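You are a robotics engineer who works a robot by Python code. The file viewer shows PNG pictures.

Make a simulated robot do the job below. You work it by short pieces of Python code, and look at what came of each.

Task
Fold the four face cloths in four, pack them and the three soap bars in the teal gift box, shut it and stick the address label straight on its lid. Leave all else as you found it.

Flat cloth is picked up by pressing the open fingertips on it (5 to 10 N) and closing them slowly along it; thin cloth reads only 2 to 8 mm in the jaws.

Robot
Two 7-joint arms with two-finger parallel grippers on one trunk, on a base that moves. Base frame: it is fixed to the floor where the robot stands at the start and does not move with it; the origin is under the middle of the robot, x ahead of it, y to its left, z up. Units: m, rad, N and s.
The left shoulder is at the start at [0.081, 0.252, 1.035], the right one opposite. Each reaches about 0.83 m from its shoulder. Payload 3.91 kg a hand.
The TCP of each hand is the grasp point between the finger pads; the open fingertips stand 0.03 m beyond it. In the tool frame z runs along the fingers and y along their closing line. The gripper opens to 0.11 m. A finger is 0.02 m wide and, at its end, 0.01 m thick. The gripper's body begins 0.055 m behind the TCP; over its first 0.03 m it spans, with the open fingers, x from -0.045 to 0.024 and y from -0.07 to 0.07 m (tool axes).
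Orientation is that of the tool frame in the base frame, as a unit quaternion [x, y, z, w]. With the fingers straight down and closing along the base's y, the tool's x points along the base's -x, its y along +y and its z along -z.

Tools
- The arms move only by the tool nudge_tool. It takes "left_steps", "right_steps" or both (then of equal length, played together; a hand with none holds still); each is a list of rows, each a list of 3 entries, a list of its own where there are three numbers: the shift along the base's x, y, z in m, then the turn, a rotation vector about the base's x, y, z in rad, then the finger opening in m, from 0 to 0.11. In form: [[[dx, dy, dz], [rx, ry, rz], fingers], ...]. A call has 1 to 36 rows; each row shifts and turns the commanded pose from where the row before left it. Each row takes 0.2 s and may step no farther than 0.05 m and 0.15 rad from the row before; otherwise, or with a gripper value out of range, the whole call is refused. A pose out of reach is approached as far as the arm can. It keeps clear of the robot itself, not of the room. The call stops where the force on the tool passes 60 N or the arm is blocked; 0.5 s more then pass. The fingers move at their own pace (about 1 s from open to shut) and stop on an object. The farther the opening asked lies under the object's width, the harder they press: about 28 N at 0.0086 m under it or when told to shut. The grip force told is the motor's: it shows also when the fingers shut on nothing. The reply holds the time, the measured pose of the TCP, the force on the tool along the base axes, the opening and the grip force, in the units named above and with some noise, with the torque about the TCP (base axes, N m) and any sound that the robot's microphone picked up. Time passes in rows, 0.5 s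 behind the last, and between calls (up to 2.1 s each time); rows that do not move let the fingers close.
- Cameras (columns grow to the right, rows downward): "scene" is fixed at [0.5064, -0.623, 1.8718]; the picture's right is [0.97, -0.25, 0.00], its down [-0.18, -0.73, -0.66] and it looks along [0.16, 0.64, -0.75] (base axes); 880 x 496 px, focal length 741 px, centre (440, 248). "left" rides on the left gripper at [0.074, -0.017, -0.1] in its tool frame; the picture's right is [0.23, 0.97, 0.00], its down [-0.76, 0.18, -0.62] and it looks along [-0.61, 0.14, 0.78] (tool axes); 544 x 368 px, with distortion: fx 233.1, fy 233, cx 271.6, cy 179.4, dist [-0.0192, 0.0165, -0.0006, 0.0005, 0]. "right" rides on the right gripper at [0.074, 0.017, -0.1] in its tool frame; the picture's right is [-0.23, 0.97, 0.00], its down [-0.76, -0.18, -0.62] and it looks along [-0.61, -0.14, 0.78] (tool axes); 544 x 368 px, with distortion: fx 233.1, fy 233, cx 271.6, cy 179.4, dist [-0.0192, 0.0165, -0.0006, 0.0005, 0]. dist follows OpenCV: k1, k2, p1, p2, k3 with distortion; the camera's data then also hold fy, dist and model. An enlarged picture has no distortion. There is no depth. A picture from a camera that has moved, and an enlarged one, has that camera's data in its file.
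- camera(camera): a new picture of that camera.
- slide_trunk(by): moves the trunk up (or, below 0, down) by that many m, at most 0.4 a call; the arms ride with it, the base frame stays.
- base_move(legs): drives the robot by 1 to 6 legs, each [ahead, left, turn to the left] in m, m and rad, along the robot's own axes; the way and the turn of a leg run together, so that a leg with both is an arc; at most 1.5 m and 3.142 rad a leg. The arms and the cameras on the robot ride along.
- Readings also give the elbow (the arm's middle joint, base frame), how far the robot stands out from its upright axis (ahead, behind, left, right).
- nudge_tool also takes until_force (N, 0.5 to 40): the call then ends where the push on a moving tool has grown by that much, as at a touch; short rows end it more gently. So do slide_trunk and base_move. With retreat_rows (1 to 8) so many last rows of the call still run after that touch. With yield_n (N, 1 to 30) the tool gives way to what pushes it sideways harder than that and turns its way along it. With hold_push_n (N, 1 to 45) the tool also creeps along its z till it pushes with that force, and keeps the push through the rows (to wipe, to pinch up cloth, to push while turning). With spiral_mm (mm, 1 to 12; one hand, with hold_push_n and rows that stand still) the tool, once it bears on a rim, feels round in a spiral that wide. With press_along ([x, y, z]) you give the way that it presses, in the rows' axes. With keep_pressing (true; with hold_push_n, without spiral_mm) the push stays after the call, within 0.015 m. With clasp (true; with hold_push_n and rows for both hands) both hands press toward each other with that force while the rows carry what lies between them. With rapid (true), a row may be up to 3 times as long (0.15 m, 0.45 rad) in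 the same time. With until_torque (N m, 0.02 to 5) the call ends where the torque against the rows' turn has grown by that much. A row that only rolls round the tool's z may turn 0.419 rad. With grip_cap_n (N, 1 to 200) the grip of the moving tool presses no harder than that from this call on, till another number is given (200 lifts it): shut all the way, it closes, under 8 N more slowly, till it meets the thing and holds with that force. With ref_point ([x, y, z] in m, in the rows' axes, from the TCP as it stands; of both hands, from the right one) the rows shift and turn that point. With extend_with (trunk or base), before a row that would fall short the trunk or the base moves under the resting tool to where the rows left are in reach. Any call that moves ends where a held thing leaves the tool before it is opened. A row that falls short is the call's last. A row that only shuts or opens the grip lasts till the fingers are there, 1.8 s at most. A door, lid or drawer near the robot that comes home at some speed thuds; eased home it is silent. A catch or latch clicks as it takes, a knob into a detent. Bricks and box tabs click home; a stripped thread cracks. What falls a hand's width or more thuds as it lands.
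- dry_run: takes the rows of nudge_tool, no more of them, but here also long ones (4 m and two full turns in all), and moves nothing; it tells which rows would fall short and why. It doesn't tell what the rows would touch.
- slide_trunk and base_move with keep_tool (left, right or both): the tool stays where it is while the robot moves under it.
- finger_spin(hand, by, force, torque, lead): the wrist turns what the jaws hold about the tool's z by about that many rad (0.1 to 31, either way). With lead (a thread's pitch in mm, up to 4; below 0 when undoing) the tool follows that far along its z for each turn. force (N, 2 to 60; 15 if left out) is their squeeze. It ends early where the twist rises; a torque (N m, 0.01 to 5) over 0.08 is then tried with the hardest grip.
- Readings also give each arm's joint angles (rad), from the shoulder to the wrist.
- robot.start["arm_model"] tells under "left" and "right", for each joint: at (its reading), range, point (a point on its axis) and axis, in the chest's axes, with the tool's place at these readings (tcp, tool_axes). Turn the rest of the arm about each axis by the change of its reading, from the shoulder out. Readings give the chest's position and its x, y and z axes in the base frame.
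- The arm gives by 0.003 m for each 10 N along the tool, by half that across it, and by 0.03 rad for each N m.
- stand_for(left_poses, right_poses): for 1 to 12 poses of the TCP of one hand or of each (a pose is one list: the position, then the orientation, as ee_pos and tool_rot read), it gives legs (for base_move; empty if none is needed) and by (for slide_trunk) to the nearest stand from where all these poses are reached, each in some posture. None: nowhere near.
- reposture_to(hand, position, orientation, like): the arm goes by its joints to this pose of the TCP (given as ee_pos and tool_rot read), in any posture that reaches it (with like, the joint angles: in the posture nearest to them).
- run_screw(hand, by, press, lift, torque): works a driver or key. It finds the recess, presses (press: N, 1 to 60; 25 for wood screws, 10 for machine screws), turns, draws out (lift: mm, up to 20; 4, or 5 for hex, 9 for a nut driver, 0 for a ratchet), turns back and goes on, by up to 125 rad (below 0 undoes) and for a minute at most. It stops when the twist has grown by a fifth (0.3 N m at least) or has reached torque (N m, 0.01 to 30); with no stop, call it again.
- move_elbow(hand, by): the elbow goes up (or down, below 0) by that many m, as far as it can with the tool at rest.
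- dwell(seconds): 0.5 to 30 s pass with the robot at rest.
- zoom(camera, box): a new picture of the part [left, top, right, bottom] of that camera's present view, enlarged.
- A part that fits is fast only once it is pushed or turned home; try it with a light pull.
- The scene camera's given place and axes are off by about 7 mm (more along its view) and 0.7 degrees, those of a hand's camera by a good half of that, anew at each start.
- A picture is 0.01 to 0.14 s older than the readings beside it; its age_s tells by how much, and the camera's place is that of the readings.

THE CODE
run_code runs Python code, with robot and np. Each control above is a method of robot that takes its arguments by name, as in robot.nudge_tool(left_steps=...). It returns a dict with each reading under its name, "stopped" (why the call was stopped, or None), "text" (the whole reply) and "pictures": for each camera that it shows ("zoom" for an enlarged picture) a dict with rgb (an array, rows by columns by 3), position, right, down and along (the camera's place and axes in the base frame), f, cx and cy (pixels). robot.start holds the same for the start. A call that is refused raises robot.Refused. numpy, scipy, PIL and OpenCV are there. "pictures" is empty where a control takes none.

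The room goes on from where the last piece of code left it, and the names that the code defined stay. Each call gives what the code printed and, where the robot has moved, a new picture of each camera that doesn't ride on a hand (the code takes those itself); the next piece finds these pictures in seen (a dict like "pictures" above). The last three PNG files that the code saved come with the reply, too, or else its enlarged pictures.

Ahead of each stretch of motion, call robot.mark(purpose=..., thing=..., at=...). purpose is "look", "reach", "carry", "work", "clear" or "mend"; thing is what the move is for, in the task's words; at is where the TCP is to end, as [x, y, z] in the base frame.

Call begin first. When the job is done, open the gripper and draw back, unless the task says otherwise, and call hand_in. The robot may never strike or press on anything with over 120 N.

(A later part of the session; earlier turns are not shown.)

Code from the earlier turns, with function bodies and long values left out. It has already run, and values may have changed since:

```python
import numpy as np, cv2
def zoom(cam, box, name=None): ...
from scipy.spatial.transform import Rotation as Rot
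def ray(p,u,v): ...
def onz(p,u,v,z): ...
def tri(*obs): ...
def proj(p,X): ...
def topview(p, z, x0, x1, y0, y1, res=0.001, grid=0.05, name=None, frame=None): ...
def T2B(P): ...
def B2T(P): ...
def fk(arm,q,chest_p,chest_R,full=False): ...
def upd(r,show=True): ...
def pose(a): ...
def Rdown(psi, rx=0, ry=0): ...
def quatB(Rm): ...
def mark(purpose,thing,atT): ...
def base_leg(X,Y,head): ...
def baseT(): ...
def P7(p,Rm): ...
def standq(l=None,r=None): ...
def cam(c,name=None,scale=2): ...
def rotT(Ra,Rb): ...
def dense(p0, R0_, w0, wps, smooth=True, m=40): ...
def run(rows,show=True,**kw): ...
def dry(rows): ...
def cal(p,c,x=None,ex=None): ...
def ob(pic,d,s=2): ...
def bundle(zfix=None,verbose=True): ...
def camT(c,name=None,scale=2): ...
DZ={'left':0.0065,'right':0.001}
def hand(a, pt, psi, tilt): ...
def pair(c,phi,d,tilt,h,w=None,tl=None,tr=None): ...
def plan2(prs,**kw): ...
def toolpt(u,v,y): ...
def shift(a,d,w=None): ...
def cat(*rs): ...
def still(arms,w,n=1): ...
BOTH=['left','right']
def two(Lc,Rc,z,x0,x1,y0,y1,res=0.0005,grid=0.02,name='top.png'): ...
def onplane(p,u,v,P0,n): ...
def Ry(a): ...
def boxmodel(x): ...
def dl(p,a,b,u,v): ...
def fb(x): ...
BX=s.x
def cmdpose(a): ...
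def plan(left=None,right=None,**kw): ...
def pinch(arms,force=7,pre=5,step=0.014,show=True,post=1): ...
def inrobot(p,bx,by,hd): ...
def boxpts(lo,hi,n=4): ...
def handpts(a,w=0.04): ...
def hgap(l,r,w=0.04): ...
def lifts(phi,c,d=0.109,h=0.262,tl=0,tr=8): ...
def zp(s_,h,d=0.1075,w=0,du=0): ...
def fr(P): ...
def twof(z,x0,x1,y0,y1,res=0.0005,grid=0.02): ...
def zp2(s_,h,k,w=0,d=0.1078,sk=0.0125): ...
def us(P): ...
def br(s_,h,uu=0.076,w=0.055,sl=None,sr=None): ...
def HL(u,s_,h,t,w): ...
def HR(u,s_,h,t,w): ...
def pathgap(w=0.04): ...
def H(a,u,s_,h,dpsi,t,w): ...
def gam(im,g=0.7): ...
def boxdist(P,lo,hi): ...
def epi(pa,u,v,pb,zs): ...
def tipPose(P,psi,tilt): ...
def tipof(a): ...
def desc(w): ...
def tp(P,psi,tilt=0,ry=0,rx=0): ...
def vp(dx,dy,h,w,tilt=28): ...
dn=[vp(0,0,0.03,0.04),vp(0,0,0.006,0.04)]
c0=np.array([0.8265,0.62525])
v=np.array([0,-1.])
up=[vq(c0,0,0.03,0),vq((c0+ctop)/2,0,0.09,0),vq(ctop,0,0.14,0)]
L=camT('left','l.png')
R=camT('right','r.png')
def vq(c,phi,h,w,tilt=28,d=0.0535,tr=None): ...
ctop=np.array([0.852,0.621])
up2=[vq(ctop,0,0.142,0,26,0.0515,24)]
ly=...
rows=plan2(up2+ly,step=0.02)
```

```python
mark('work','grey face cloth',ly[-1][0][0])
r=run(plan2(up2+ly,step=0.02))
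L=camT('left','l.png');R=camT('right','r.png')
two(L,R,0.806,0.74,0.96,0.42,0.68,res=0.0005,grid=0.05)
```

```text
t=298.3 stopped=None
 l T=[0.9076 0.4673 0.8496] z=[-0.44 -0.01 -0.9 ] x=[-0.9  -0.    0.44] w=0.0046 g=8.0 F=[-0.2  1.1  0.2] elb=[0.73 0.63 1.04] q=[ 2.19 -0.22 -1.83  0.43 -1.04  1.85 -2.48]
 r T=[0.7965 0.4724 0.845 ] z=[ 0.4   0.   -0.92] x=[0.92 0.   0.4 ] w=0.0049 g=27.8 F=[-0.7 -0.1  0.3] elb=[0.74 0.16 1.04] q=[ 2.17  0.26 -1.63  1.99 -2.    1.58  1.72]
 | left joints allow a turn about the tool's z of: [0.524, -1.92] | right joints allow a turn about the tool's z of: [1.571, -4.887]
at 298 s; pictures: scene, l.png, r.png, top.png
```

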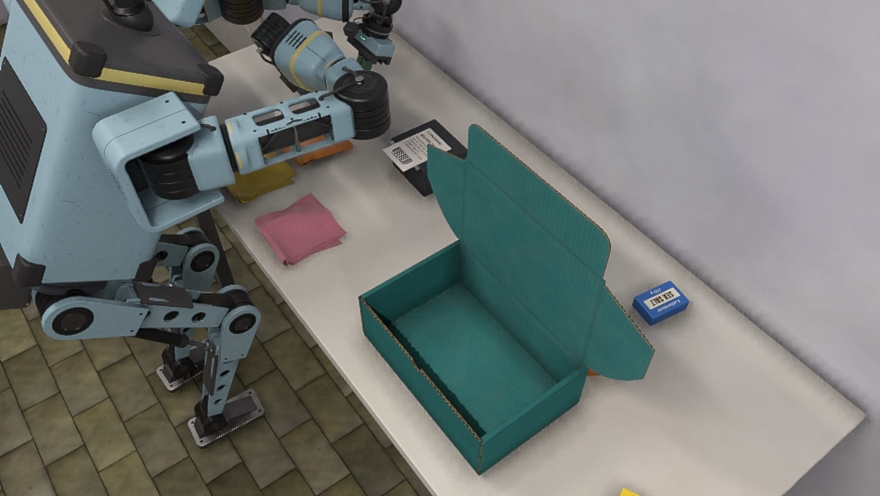

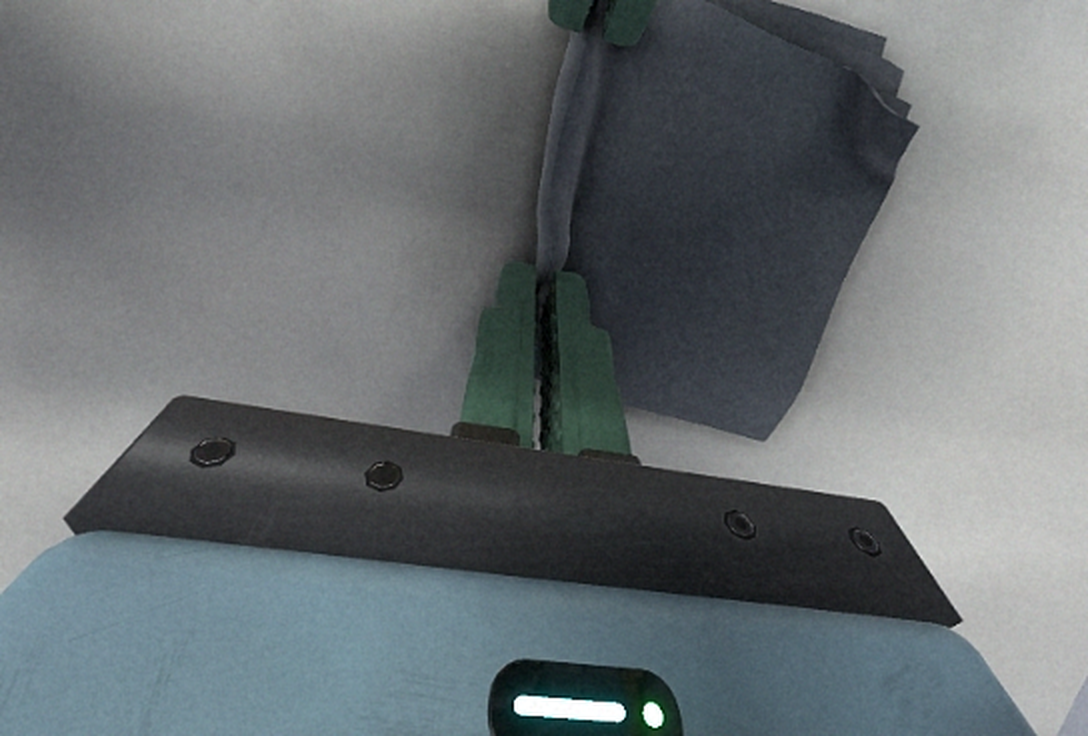

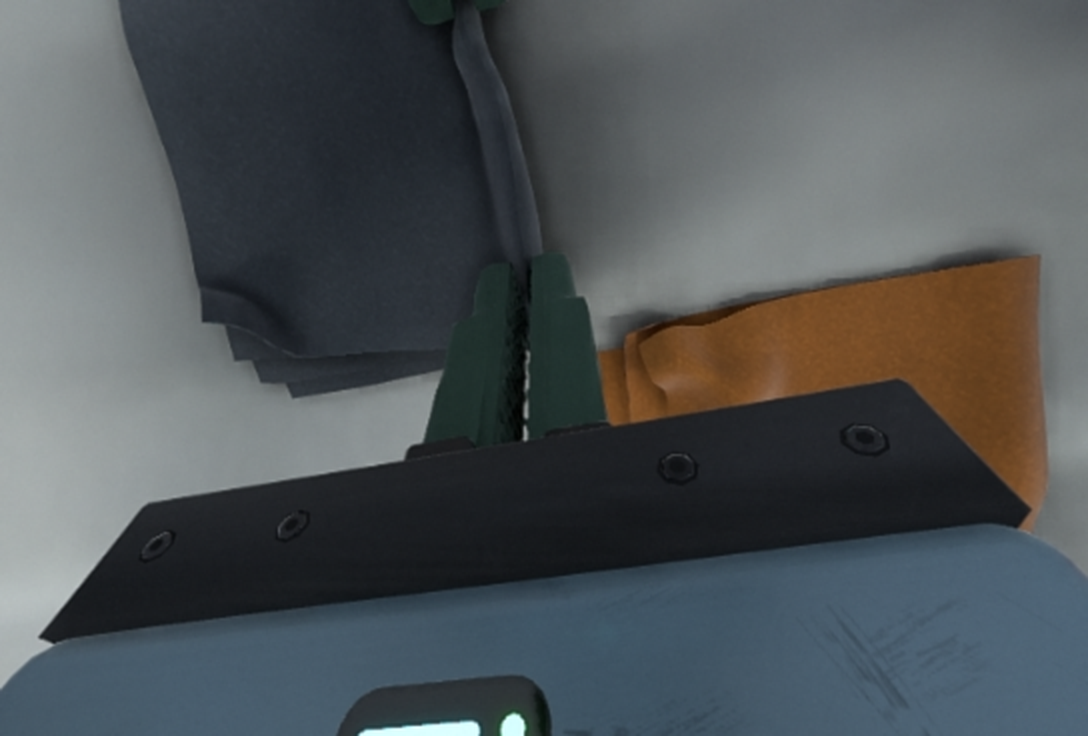

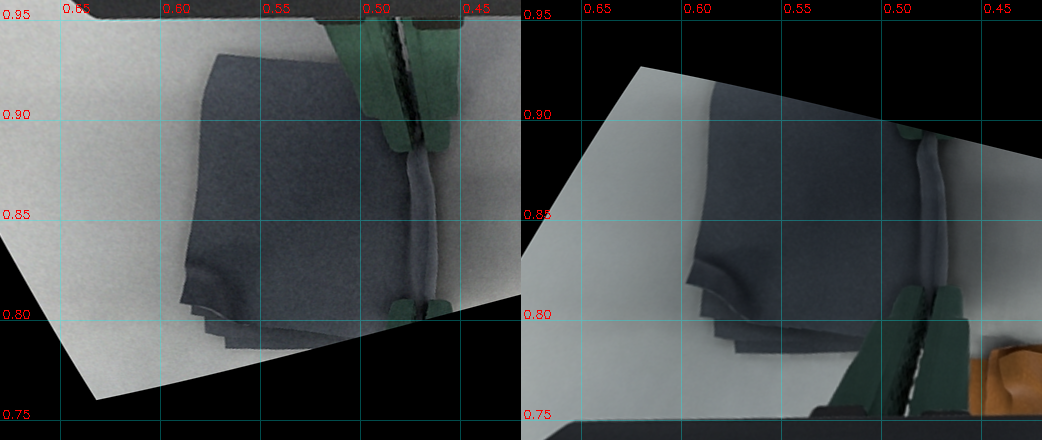

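```python
def hp(a,pt,psi,tilt,lean=0):
    # fingertip (lowest corner) at pt; tilt: away from the camera side; lean: toward the tool's +y side
    Rm=Rdown(psi)@Rot.from_euler('x',lean,degrees=True).as_matrix()@Rot.from_euler('y',tilt,degrees=True).as_matrix()
    k=-0.01*np.sign(tilt)*min(1,abs(tilt)/10)
    return np.array([pt[0],pt[1],0.80+DZ[a]+pt[2]])-Rm@[k,0,0.03],Rm
print(np.round(hp('left',[0,0,0],0,0,20)[1],2))
def emu(w,B):
    (bx,by),bh=baseT(); a=np.radians(bh-B[2]); Rz=Rot.from_euler('z',a).as_matrix()
    return [(Rz@(np.array(p)-[B[0],B[1],0])+[bx,by,0],Rz@R_,ww) for p,R_,ww in w]
def dryemu(B,left=None,right=None):
    rows=plan(left=emu(left,B) if left else None,right=emu(right,B) if right else None,step=0.049,rstep=0.147,ease=False)
    return dry(rows)
print(BX)
```

```text
[[ 1.    0.    0.  ]
 [ 0.   -0.94  0.34]
 [ 0.   -0.34 -0.94]]
[ 0.5512 -0.4214  0.0067  0.2054  0.3193  0.1084  0.0106  0.1993  1.5714
  0.0252  0.0022  0.0974  0.0406  0.1098  0.0819  0.0169]
at 298 s; pictures: none, as the robot has not moved
```

```python
def W(t,w=0.02): return (*t,w)
def packpath(a,cx,cy,z0=0.0):
    return [W(hp(a,[cx,cy,0.07],-90,12,8)),W(hp(a,[cx,cy,0.005],-90,12,10)),W(hp(a,[cx+0.02,cy,0.10],-85,12,5)),W(hp(a,[max(cx,0.6),min(cy,0.3)-0.08,0.22],-55,12,0)),
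            W(hp(a,[0.645,-0.05,0.27],-20,12,-8)),W(hp(a,[0.655,-0.27,0.265],0,12,-15)),W(hp(a,[0.66,-0.375,0.19],0,12,-18)),W(hp(a,[0.66,-0.385,0.14+z0],0,12,-20)),W(hp(a,[0.66,-0.33,0.09+z0],0,12,-25)),W(hp(a,[0.66,-0.24,0.015+z0],0,12,-30)),W(hp(a,[0.65,-0.2,0.13],0,12,-25)),W(hp(a,[0.62,0.0,0.15],-50,12,0))]
for B in [(0.14,-0.08,0),(0.14,-0.13,0),(0.12,-0.10,-10)]:
    Lp=[W(hp('left',[0.6,0.1,0.15],-130,12,0))]+packpath('left',0.515,0.172,0.01)
    park=W(hp('right',[0.50,-0.58,0.2],0,12,0))
    Rp=[W(hp('right',[0.58,-0.3,0.2],0,12,0))]+[park]*(len(Lp)-1)
    print(B); dryemu(B,Lp,Rp)
```

```text
(0.14, -0.08, 0)
DRY 58 rows: left hand would fall short: row 18, 19, 20, 21, 22 (row 18: the arm would meet the robot's body; short by 0.007 m and 0.017 rad; another posture of the arm reaches the last pose; with extend_with the robot looks for a place from which the rows are in reach)
(0.14, -0.13, 0)
DRY 61 rows: left hand would fall short: row 20, 21, 22 (row 20: the arm would meet the robot's body; short by 0.024 m and 0.017 rad; another posture of the arm reaches the last pose; with extend_with the robot looks for a place from which the rows are in reach)
(0.12, -0.1, -10)
DRY 63 rows: left hand would fall short: row 10, 22 (row 10: joint 4 at its end (1 is at the shoulder); short by 0.046 m and 0.035 rad; another posture of the arm reaches the last pose; with extend_with the robot looks for a place from which the rows are in reach)
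at 298 s; pictures: scene
```

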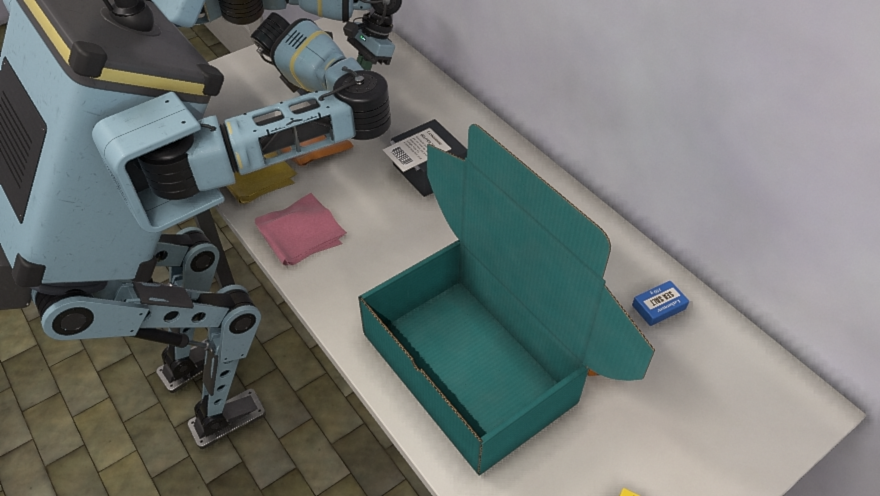

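```python
def packpath(a,cx,cy,z0=0.0,ys=-0.385):
    return [W(hp(a,[cx,cy,0.07],-90,12,8)),W(hp(a,[cx,cy,0.005],-90,12,10)),W(hp(a,[cx+0.03,cy,0.10],-85,12,3)),W(hp(a,[max(cx,0.6),min(cy,0.3)-0.08,0.22],-55,12,-8)),
            W(hp(a,[0.645,-0.05,0.27],-20,12,-20)),W(hp(a,[0.655,-0.25,0.255],0,12,-30)),W(hp(a,[0.66,ys+0.02,0.18],0,12,-30)),W(hp(a,[0.66,ys,0.14+z0],0,12,-30)),W(hp(a,[0.66,ys+0.055,0.09+z0],0,12,-30)),W(hp(a,[0.66,ys+0.145,0.015+z0],0,12,-30)),W(hp(a,[0.65,-0.2,0.13],0,12,-25)),W(hp(a,[0.62,0.0,0.15],-50,12,0))]
for B in [(0.14,-0.10,0),(0.14,-0.15,0),(0.13,-0.15,-5),(0.10,-0.12,-10)]:
    Lp=[W(hp('left',[0.6,0.1,0.15],-130,12,0))]+packpath('left',0.515,0.172,0.01)
    park=W(hp('right',[0.50,-0.62,0.2],0,12,0))
    Rp=[W(hp('right',[0.58,-0.3,0.2],0,12,0))]+[park]*(len(Lp)-1)
    print(B); dryemu(B,Lp,Rp)
```

```text
(0.14, -0.1, 0)
DRY 60 rows: left hand would fall short: row 21, 22 (row 21: the arm would meet the robot's body; short by 0.05 m and 0.0 rad; another posture of the arm reaches the last pose; with extend_with the robot looks for a place from which the rows are in reach)
(0.14, -0.15, 0)
DRY 62 rows: every row is in reach
(0.13, -0.15, -5)
DRY 65 rows: every row is in reach
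(0.1, -0.12, -10)
DRY 66 rows: every row is in reach
at 298 s; pictures: scene
```

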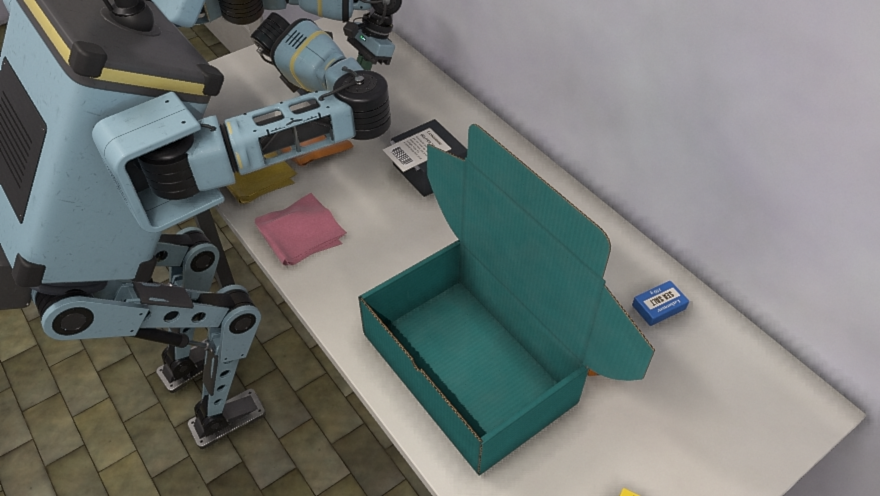

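```python
Lw6=[W(hp('left',[0.905,0.461,0.026],180,26),0.03),W(hp('left',[0.905,0.47,0.065],180,24),0.036),W(hp('left',[0.87,0.58,0.10],200,18),0.036),W(hp('left',[0.79,0.73,0.11],238,14,4),0.036),W(hp('left',[0.70,0.815,0.10],270,12,8),0.036)]
Rw6=[W(hp('right',[0.799,0.466,0.026],0,24),0.03),W(hp('right',[0.80,0.462,0.06],0,23,2),0.036),W(hp('right',[0.81,0.46,0.07],0,20,5),0.036),W(hp('right',[0.832,0.458,0.066],0,15,8),0.036),W(hp('right',[0.846,0.458,0.06],0,12,10),0.036)]
rows=cat(still(BOTH,0.018),plan(left=Lw6,right=Rw6,step=0.045,rstep=0.14)); print(pathgap(0.04)); d=dry(rows)
if 'every row' in d['text']:
    mark('reach','grey face cloth',Rw6[-1][0])
    r=run(rows)
    L=camT('left','l.png');R=camT('right','r.png')
    topview(R,0.808,0.74,0.96,0.40,0.64,res=0.0004,grid=0.02,name='top.png')
```

```text
[0.014 0.015 0.009 0.02  0.039 0.045 0.06  0.084 0.112 0.137 0.161 0.182
 0.203 0.225 0.246 0.257]
DRY 16 rows: left hand would fall short: row 2 (row 2: the arm would meet the robot's body; short by 0.018 m and 0.0 rad; another posture of the arm reaches the last pose; with extend_with the robot looks for a place from which the rows are in reach)
at 298 s; pictures: scene
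```

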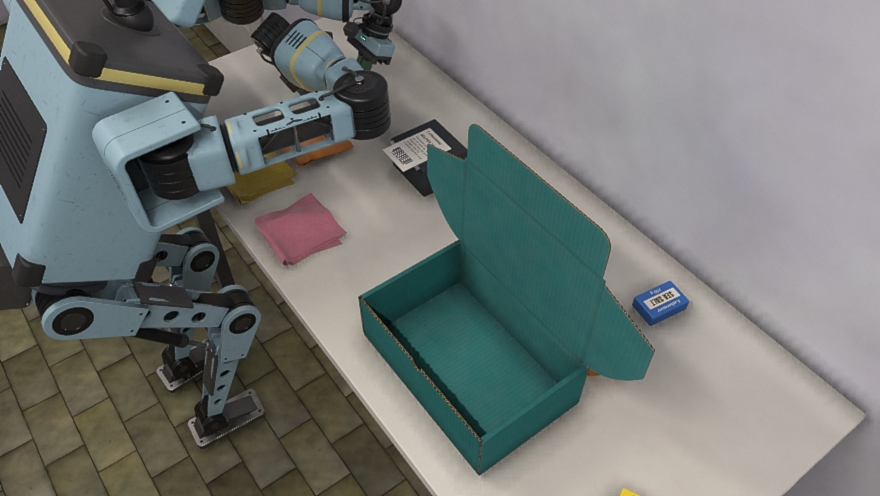

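```python
Lw6=[W(hp('left',[0.901,0.469,0.026],180,25),0.03),W(hp('left',[0.90,0.48,0.06],180,24),0.036),W(hp('left',[0.87,0.58,0.10],200,18),0.036),W(hp('left',[0.79,0.73,0.11],238,14,4),0.036),W(hp('left',[0.70,0.815,0.10],270,12,8),0.036)]
Rw6=[W(hp('right',[0.797,0.467,0.026],0,25),0.03),W(hp('right',[0.795,0.462,0.058],0,25,2),0.036),W(hp('right',[0.81,0.46,0.07],0,20,5),0.036),W(hp('right',[0.832,0.458,0.066],0,15,8),0.036),W(hp('right',[0.846,0.458,0.06],0,12,10),0.036)]
rows=cat(still(BOTH,0.018),plan(left=Lw6,right=Rw6,step=0.045,rstep=0.14)); print(pathgap(0.04)); d=dry(rows)
if 'every row' in d['text']:
    mark('reach','grey face cloth',Rw6[-1][0])
    r=run(rows)
    L=camT('left','l.png');R=camT('right','r.png')
    topview(R,0.808,0.74,0.96,0.40,0.64,res=0.0004,grid=0.02,name='top.png')
```

```text
[0.014 0.016 0.016 0.037 0.039 0.052 0.072 0.1   0.129 0.155 0.178 0.2
 0.223 0.246 0.257]
DRY 15 rows: every row is in reach
t=302.0 stopped=None
 l T=[0.6957 0.8111 0.9375] z=[ 0.13 -0.2  -0.97] x=[-0.03 -0.98  0.2 ] w=0.0365 g=0.0 F=[-0.1 -0.5 -0.5] elb=[0.45 1.06 1.05] q=[ 2.61  1.52 -1.71  2.35 -1.3   1.53 -0.73]
 r T=[0.8498 0.4526 0.8912] z=[ 0.21  0.17 -0.96] x=[ 0.98 -0.04  0.21] w=0.0362 g=0.0 F=[-0.7 -0.4  0.5] elb=[0.73 0.13 1.04] q=[ 2.16  0.38 -1.46  1.78 -1.72  1.47  1.41]
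 | left joints allow a turn about the tool's z of: [2.269, -3.665] | right joints allow a turn about the tool's z of: [1.571, -4.363]
at 302 s; pictures: scene, l.png, r.png, top.png
```

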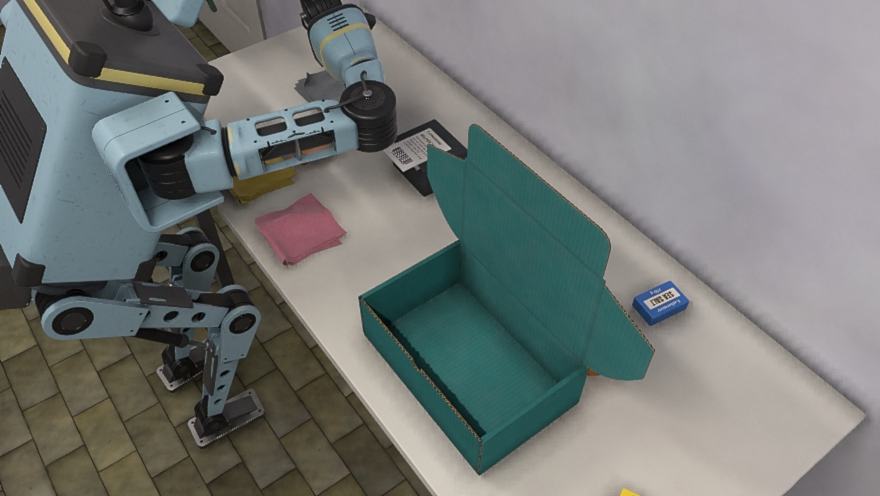

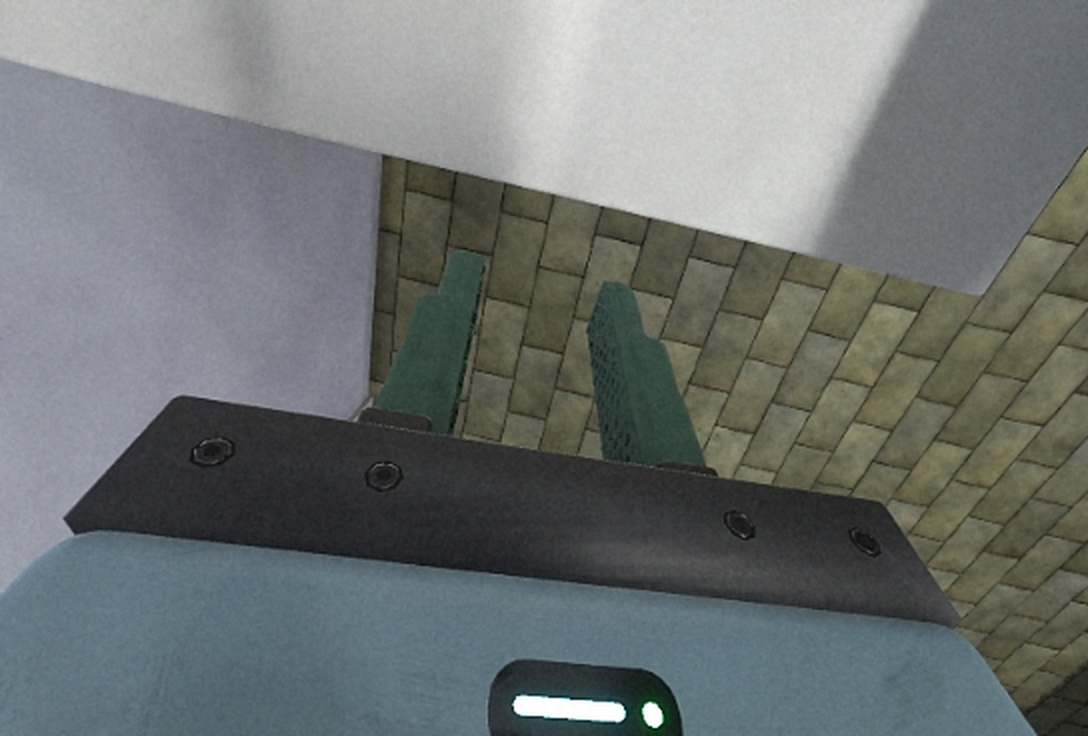

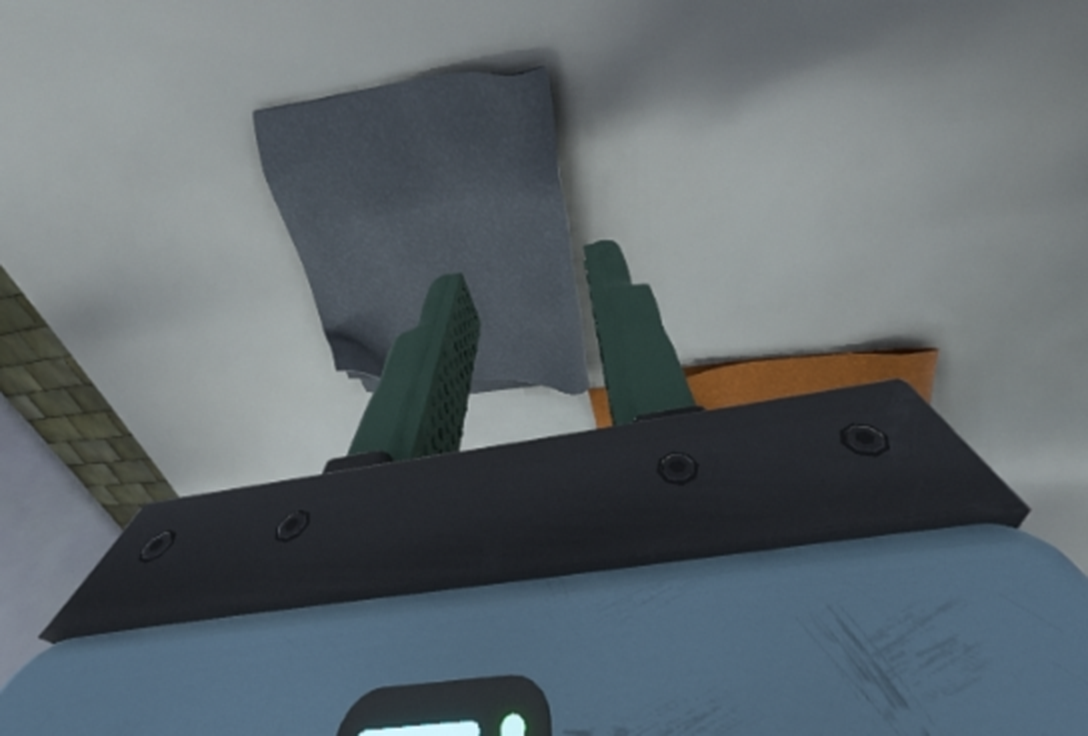

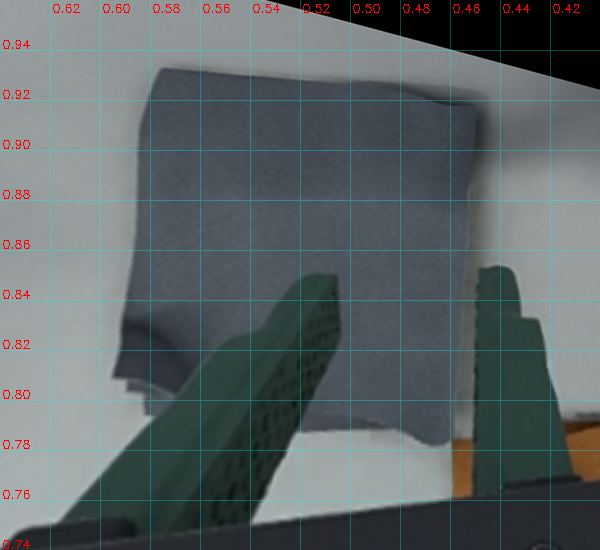

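```python
dn=[W(hp('right',[0.848,0.457,0.03],-3.5,12,10),0.036),W(hp('right',[0.848,0.4575,0.008],-3.5,12,10),0.036)]
mark('reach','grey face cloth',dn[-1][0])
r=run(plan(right=dn,step=0.03),show=False)
r=pinch(['right'],force=5,step=0.009)
R=camT('right','r.png')
zr=cal(zoom('right',[170,50,350,200],'zr.png'),'right')
```

```text
t=305.8 stopped=None
 l T=[0.6958 0.811  0.9376] z=[ 0.13 -0.2  -0.97] x=[-0.03 -0.98  0.2 ] w=0.0365 g=0.1 F=[ 0.1 -0.6 -0.4] elb=[0.45 1.06 1.05] q=[ 2.61  1.52 -1.71  2.35 -1.3   1.53 -0.73]
 r T=[0.8506 0.4521 0.8337] z=[ 0.22  0.16 -0.96] x=[ 0.97 -0.09  0.2 ] w=0.0038 g=28.0 F=[-0.7 -1.   5. ] elb=[0.73 0.13 1.01] q=[ 2.07  0.39 -1.52  1.78 -1.84  1.4   1.48]
 | right joints allow a turn about the tool's z of: [1.571, -4.538]
at 306 s; pictures: scene, r.png, zr.png
```

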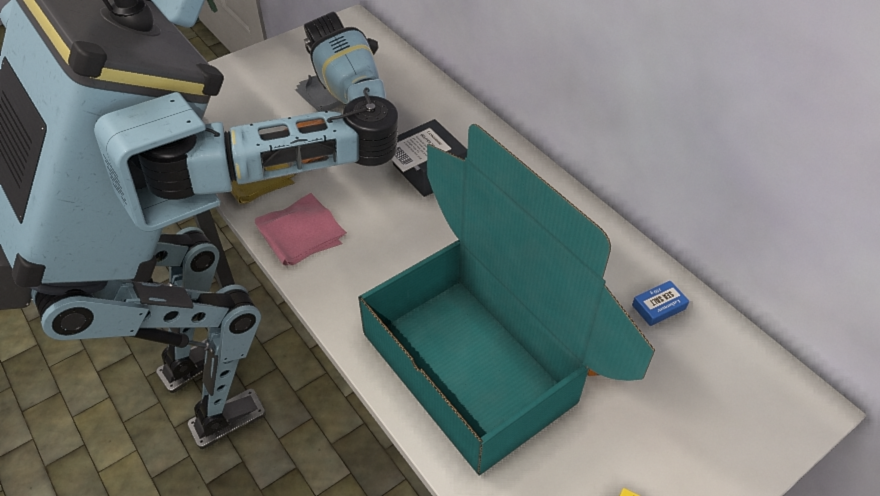

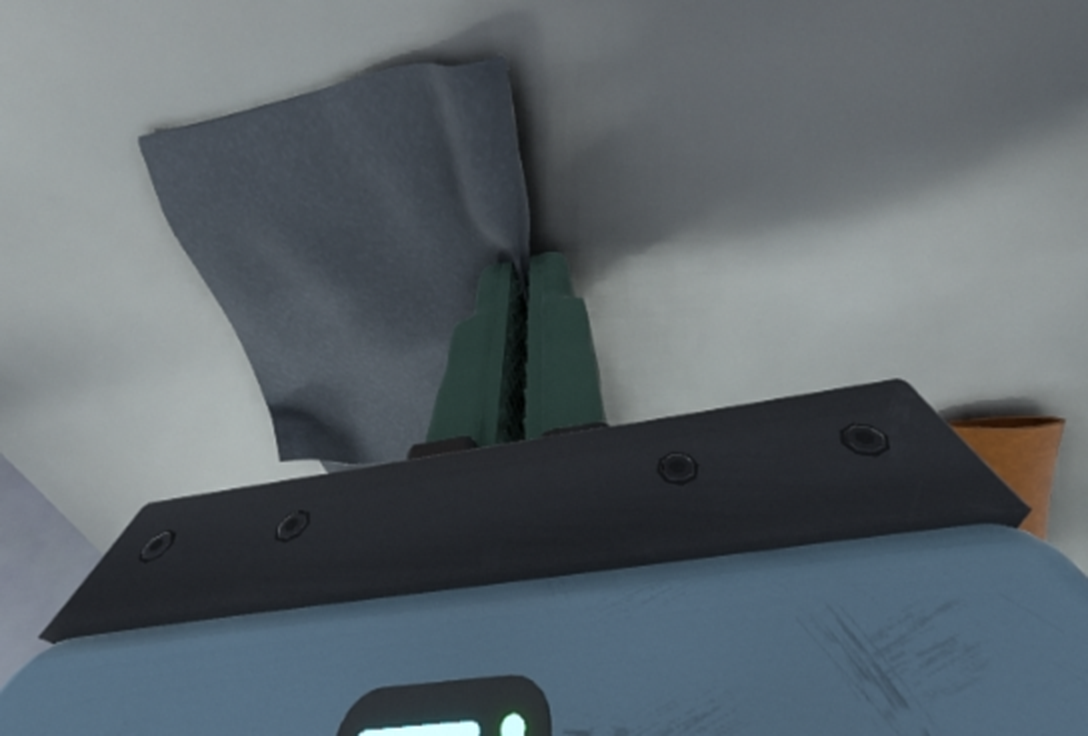

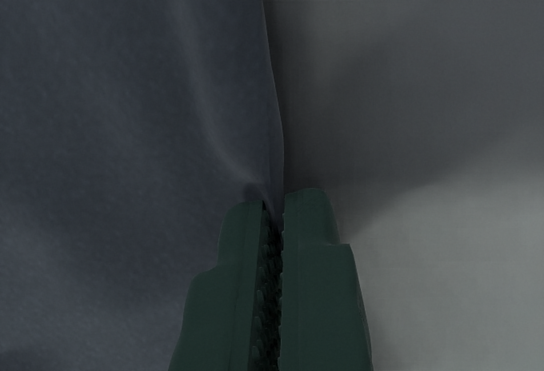

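```python
up=[W(hp('right',[0.848,0.462,0.035],-3.5,12,9),0),W(hp('right',[0.845,0.475,0.10],-2,12,4),0),W(hp('right',[0.835,0.475,0.165],0,12,0),0)]
mark('carry','grey face cloth',[0.66,-0.24,0.845])
r=run(plan(right=up,step=0.025))
L=camT('left','l.png');R=camT('right','r.png')
zs=cal(zoom('scene',[260,0,440,130],'zs.png'),'scene')
```

```text
t=307.8 stopped=None
 l T=[0.696  0.8109 0.9375] z=[ 0.13 -0.2  -0.97] x=[-0.03 -0.98  0.2 ] w=0.0365 g=0.0 F=[ 0.1 -0.5 -0.4] elb=[0.45 1.06 1.05] q=[ 2.61  1.52 -1.71  2.35 -1.3   1.53 -0.73]
 r T=[0.8382 0.4739 0.9975] z=[ 0.21  0.   -0.98] x=[ 0.98 -0.    0.21] w=0.0035 g=27.8 F=[-0.6  0.   0.2] elb=[0.73 0.18 1.11] q=[ 2.36  0.21 -1.38  1.61 -1.57  1.76  1.4 ]
 | right joints allow a turn about the tool's z of: [1.571, -4.363]
at 309 s; pictures: scene, l.png, r.png, zs.png
```

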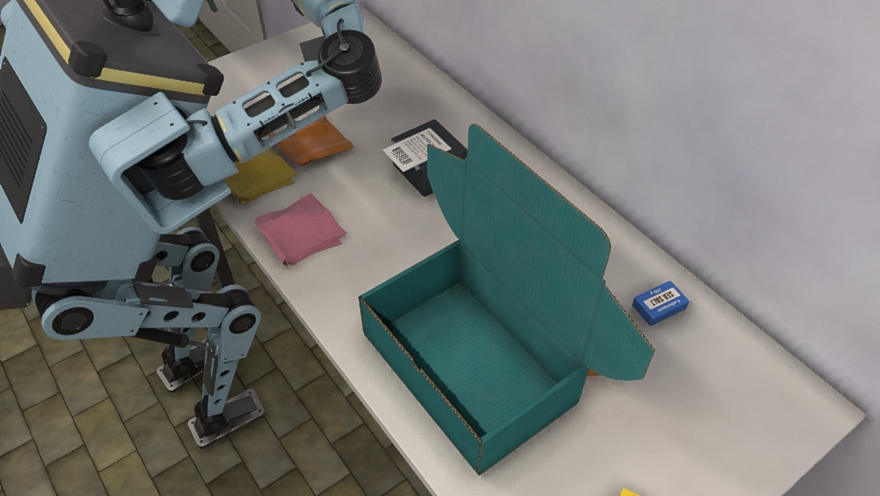

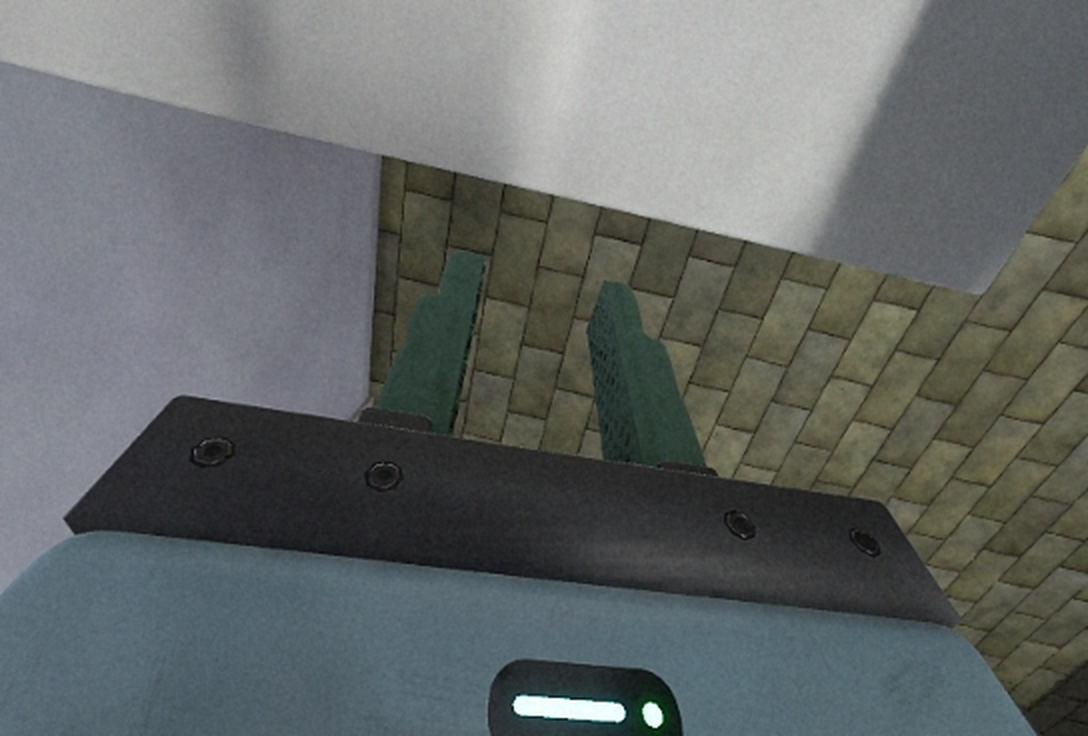

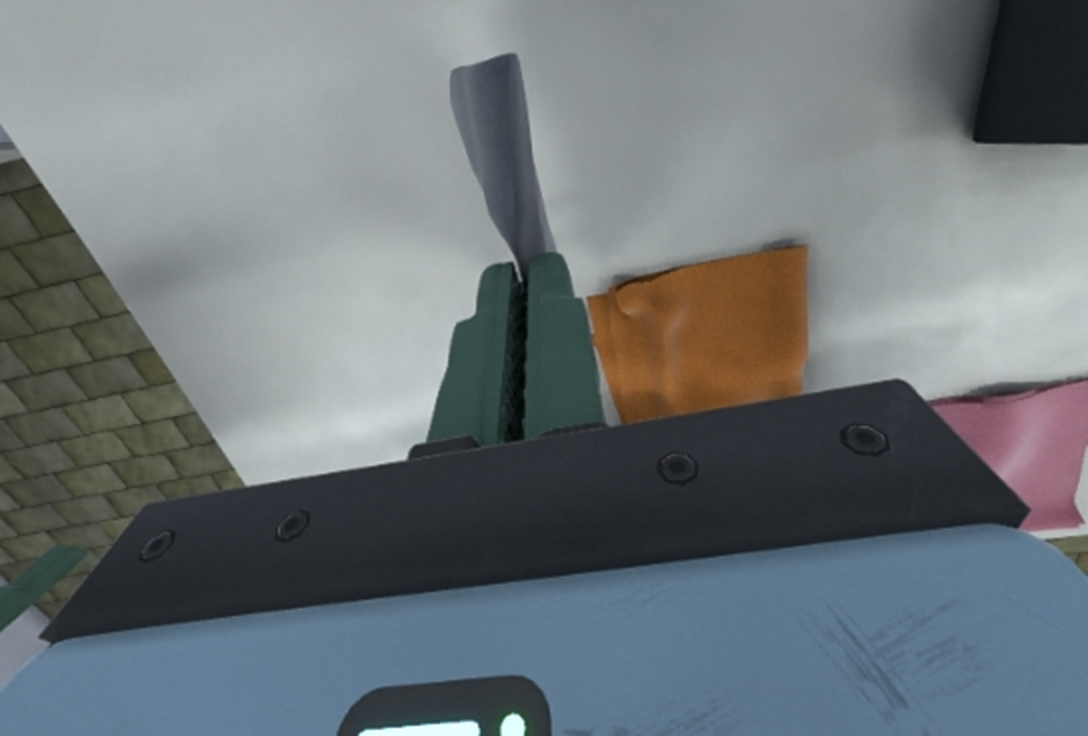

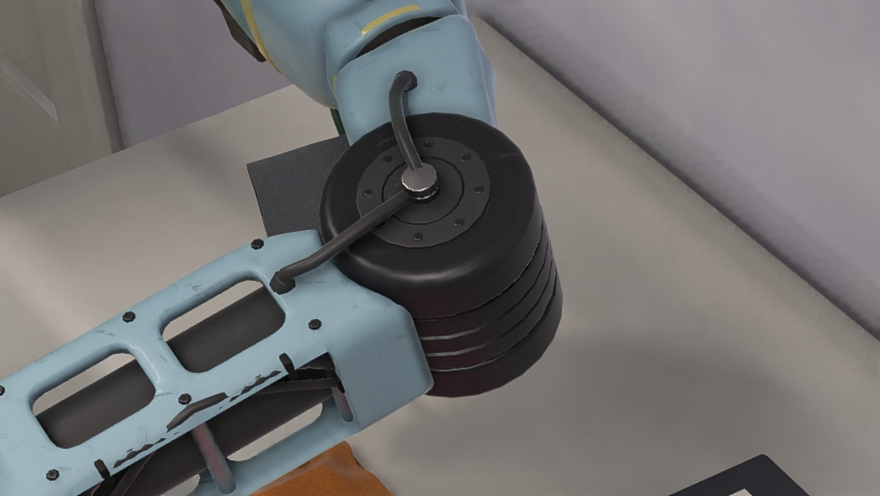

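```python
up=[W(hp('right',[0.82,0.44,0.225],0,12,-5),0),W(hp('right',[0.805,0.33,0.265],0,12,-12),0)]
rows=plan(right=up,step=0.035); d=dry(rows)
if 'every row' in d['text']:
    mark('carry','grey face cloth',[0.66,-0.24,0.845])
    r=run(rows)
    l1=base_leg(0.14,0.24,0); l2=[0.0,-0.41,0.0]
    print(l1,l2)
    r=robot.base_move(legs=[l1,l2]); upd(r,True); print(baseT())
    L=camT('left','l.png');R=camT('right','r.png')
```

```text
DRY 7 rows: every row is in reach
t=312.4 stopped=None
 l T=[0.696  0.8109 0.9375] z=[ 0.13 -0.2  -0.97] x=[-0.03 -0.98  0.2 ] w=0.0365 g=0.1 F=[-0.4 -0.6 -0.3] elb=[0.45 1.06 1.05] q=[ 2.61  1.52 -1.71  2.35 -1.3   1.53 -0.73]
 r T=[0.8088 0.3361 1.096 ] z=[ 0.2  -0.21 -0.96] x=[0.98 0.04 0.2 ] w=0.0035 g=27.3 F=[-0.3  0.   0.1] elb=[0.67 0.1  1.2 ] q=[ 2.71  0.48 -1.52  1.72 -1.3   1.92  1.21]
 | right joints allow a turn about the tool's z of: [1.745, -4.189]
[-0.1842526216596719, -0.2350718885686632, -0.0004478136285981926] [0.0, -0.41, 0.0]
t=318.6 stopped=None
 l T=[0.5122 0.1633 0.9381] z=[ 0.13 -0.2  -0.97] x=[-0.03 -0.98  0.2 ] w=0.0365 g=0.1 F=[ 0.1 -0.7  0. ] elb=[0.27 0.41 1.05] q=[ 2.61  1.52 -1.71  2.35 -1.3   1.53 -0.73]
 r T=[ 0.6244 -0.3114  1.0957] z=[ 0.2  -0.21 -0.96] x=[0.98 0.04 0.2 ] w=0.0035 g=28.1 F=[-0.5 -0.8  0.3] elb=[ 0.48 -0.55  1.2 ] q=[ 2.71  0.48 -1.52  1.72 -1.3   1.92  1.22]
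(array([ 0.1436, -0.1724]), np.float64(0.08295361044019775))
at 319 s; pictures: scene, l.png, r.png
```

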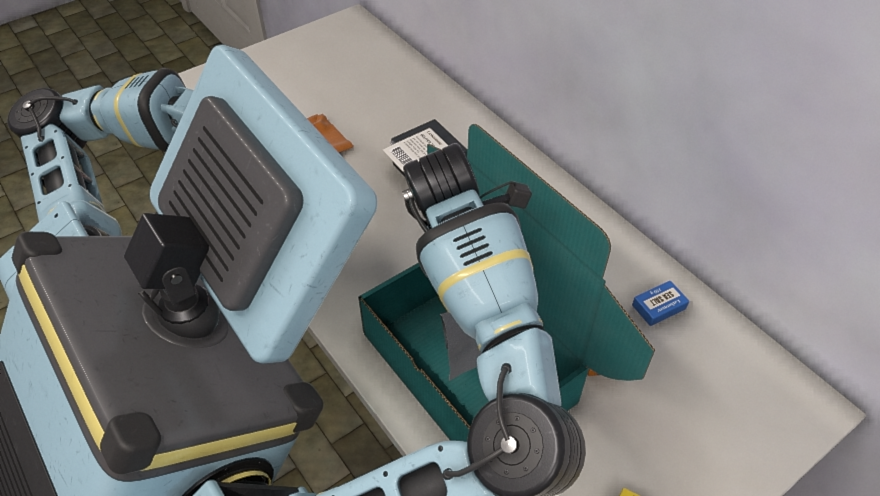

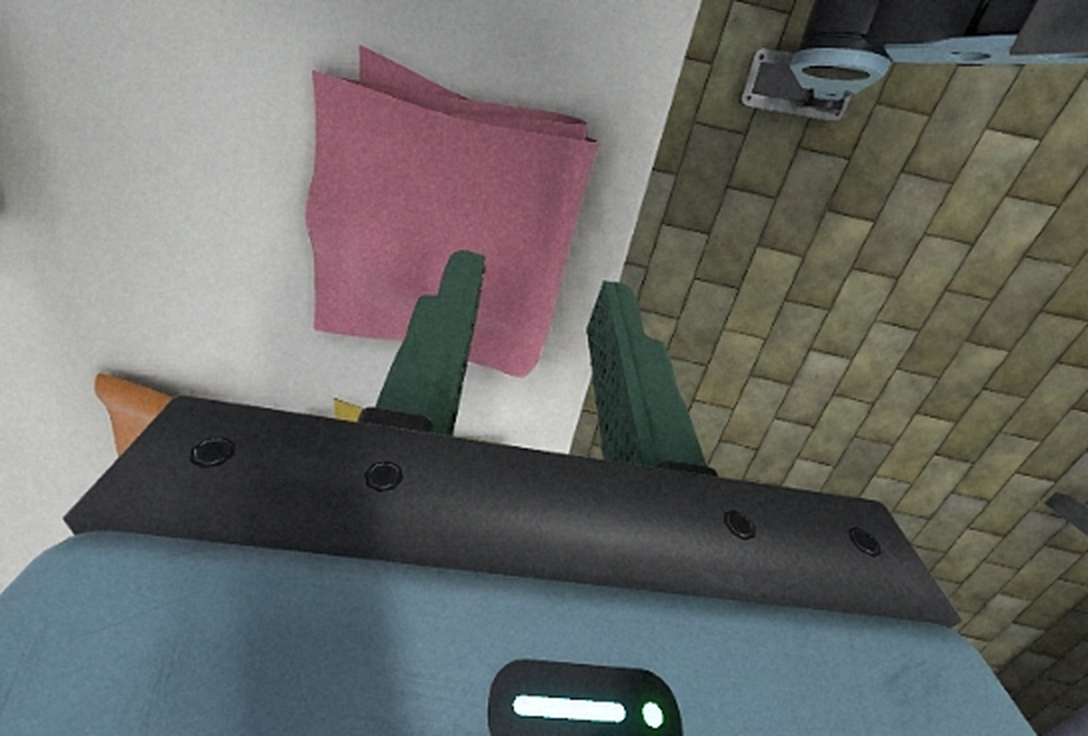

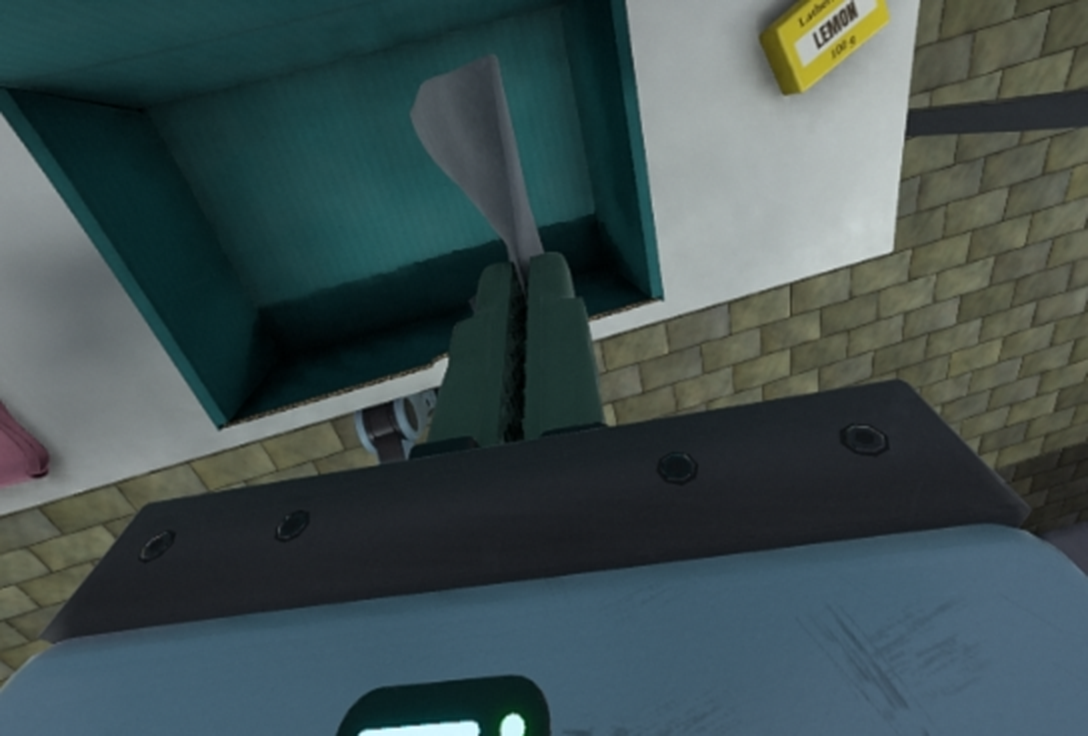

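```python
for nm,uv,z in [('flt',(220,429),0.908),('frt',(662,299),0.908),('floor bl',(146,107),0.803),('floor fl',(260,310),0.803),('floor br',(561,6),0.803),('floor fr',(603,268),0.803),('hl',(10,89),0.908)]:
    print(nm,np.round(onz(R,uv[0]/2,uv[1]/2,z),4))
R_soap1=R
print({k:np.round(v,4) for k,v in boxmodel(BX).items()})
topview(L,0.808,0.46,0.70,0.06,0.30,res=0.0004,grid=0.02,name='top.png')
def boxclear(a,w=0.02):
    # least distance of the planned hand path from the box's walls, lid and wings
    P0=handpts(a,w); out=[]
    parts={'front':([0.549,-0.421,0.8],[0.554,-0.102,0.909]),'left':([0.55,-0.112,0.8],[0.756,-0.101,0.909]),'right':([0.55,-0.422,0.8],[0.756,-0.411,0.909]),
           'lid':([0.752,-0.411,0.8],[0.757,-0.111,1.19]),'wl':([0.750,-0.111,0.908],[0.757,-0.014,1.067]),'wr':([0.750,-0.507,0.908],[0.757,-0.41,1.067])}
    res={}
    for k,(lo,hi) in parts.items():
        res[k]=round(min(boxdist(P0@Rm.T+p,lo,hi) for p,Rm in zip(*plan.tr[a])),3)
    return res
def layin(a,X,ys,z0,lean=-30,psi=0,tilt=12):
    return [W(hp(a,[X,ys+dy,h+z0],psi,tilt,lean),0) for dy,h in [(0,0.135),(0.014,0.112),(0.052,0.088),(0.095,0.054),(0.128,0.025),(0.145,0.014)]]
wp=[W(hp('right',[0.648,-0.355,0.215],0,12,-22),0),W(hp('right',[0.658,-0.385,0.165],0,12,-28),0)]+layin('right',0.658,-0.388,0.003)
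rows=plan(right=wp,step=0.025); print(boxclear('right')); dry(rows)
```

```text
flt [ 0.5424 -0.098   0.908 ]
frt [ 0.547  -0.4173  0.908 ]
floor bl [ 0.7464 -0.1061  0.803 ]
floor fl [ 0.5921 -0.1096  0.803 ]
floor br [ 0.7477 -0.407   0.803 ]
floor fr [ 0.5484 -0.4043  0.803 ]
hl [ 0.7452 -0.1052  0.908 ]
{'frb': array([ 0.5512, -0.4214,  0.8   ]), 'brb': array([ 0.7566, -0.42  ,  0.8   ]), 'frt': array([ 0.5512, -0.4214,  0.9084]), 'brt': array([ 0.7566, -0.42  ,  0.9084]), 'flb': array([ 0.5491, -0.1021,  0.8   ]), 'flt': array([ 0.5491, -0.1021,  0.9084]), 'hr': array([ 0.7551, -0.4095,  0.9084]), 'hl': array([ 0.7531, -0.1113,  0.9084]), 'tr': array([ 0.7552, -0.4095,  1.1077]), 'tl': array([ 0.7532, -0.1113,  1.1077]), 'w1l': array([ 0.7501, -0.014 ,  1.0671]), 'w2l': array([ 0.75  , -0.014 ,  0.9979]), 'w1r': array([ 0.7556, -0.5069,  1.0671]), 'w2r': array([ 0.7556, -0.5069,  0.9979]), 'fl': array([ 0.7524, -0.1153,  1.1568]), 'fr': array([ 0.7544, -0.4055,  1.1568]), 'ftl': array([ 0.7519, -0.1113,  1.1896]), 'ftr': array([ 0.7539, -0.4095,  1.1896])}
{'front': np.float64(0.039), 'left': np.float64(0.0), 'right': np.float64(0.026), 'lid': np.float64(0.01), 'wl': np.float64(0.056), 'wr': np.float64(0.067)}
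DRY 15 rows: every row is in reach
at 321 s; pictures: scene, top.png
```

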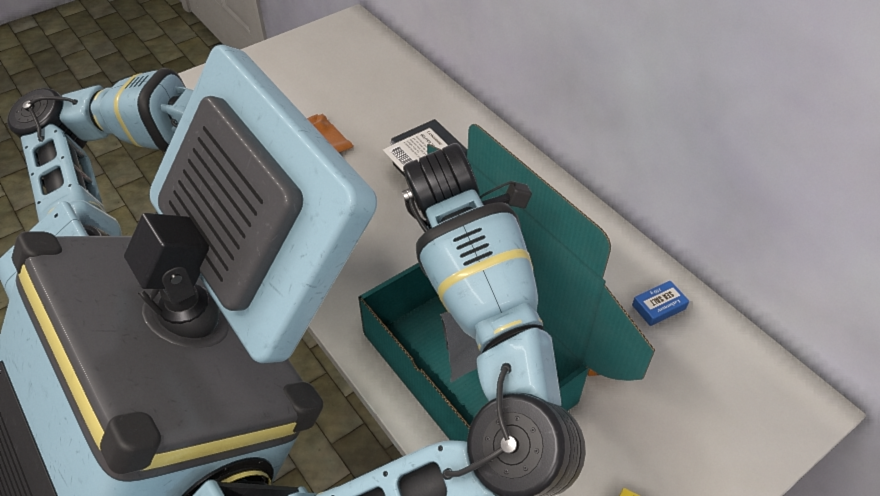

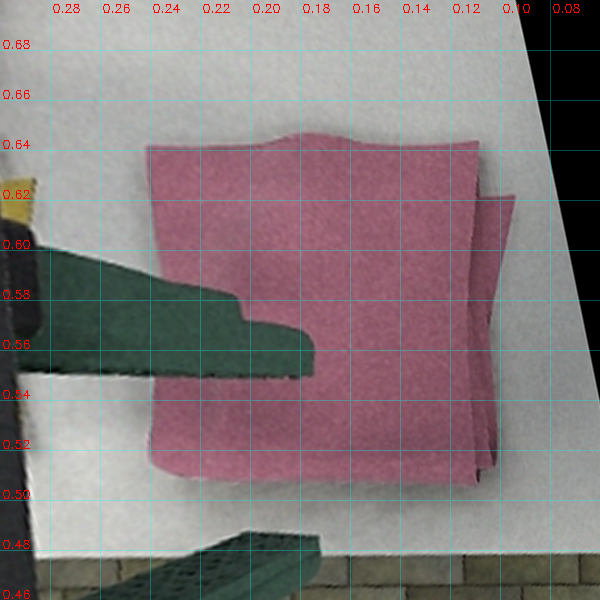

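```python
def layin(a,X,ys,z0,lean=-25,psi=0,tilt=12):
    return [W(hp(a,[X,ys+dy,h+z0],psi,tilt,lean),0) for dy,h in [(0,0.135),(0.008,0.113),(0.042,0.097),(0.082,0.063),(0.114,0.028),(0.130,0.014)]]
wp=[W(hp('right',[0.64,-0.355,0.215],0,12,-18),0),W(hp('right',[0.645,-0.378,0.165],0,12,-23),0)]+layin('right',0.645,-0.381,0.003)
rows=plan(right=wp,step=0.025); print(boxclear('right')); dry(rows)
rows=plan(right=wp[:3],step=0.03)
mark('carry','grey face cloth',wp[-1][0])
r=run(rows)
R=camT('right','r.png')
zs=cal(zoom('scene',[340,230,620,480],'zs.png'),'scene')
```

```text
{'front': np.float64(0.03), 'left': np.float64(0.018), 'right': np.float64(0.026), 'lid': np.float64(0.023), 'wl': np.float64(0.08), 'wr': np.float64(0.068)}
DRY 15 rows: every row is in reach
t=322.6 stopped=None
 l T=[0.5124 0.1649 0.9375] z=[ 0.13 -0.21 -0.97] x=[-0.03 -0.98  0.2 ] w=0.0365 g=0.0 F=[ 0.1 -0.5  0. ] elb=[0.27 0.41 1.05] q=[ 2.61  1.52 -1.72  2.35 -1.3   1.53 -0.73]
 r T=[ 0.6484 -0.3664  0.9675] z=[ 0.21 -0.41 -0.89] x=[0.98 0.09 0.19] w=0.0035 g=28.2 F=[-0.7 -0.3  0.5] elb=[ 0.49 -0.57  1.16] q=[ 2.6   0.56 -1.79  1.9  -1.55  1.82  1.21]
 | right joints allow a turn about the tool's z of: [1.745, -4.189]
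at 323 s; pictures: scene, r.png, zs.png
```

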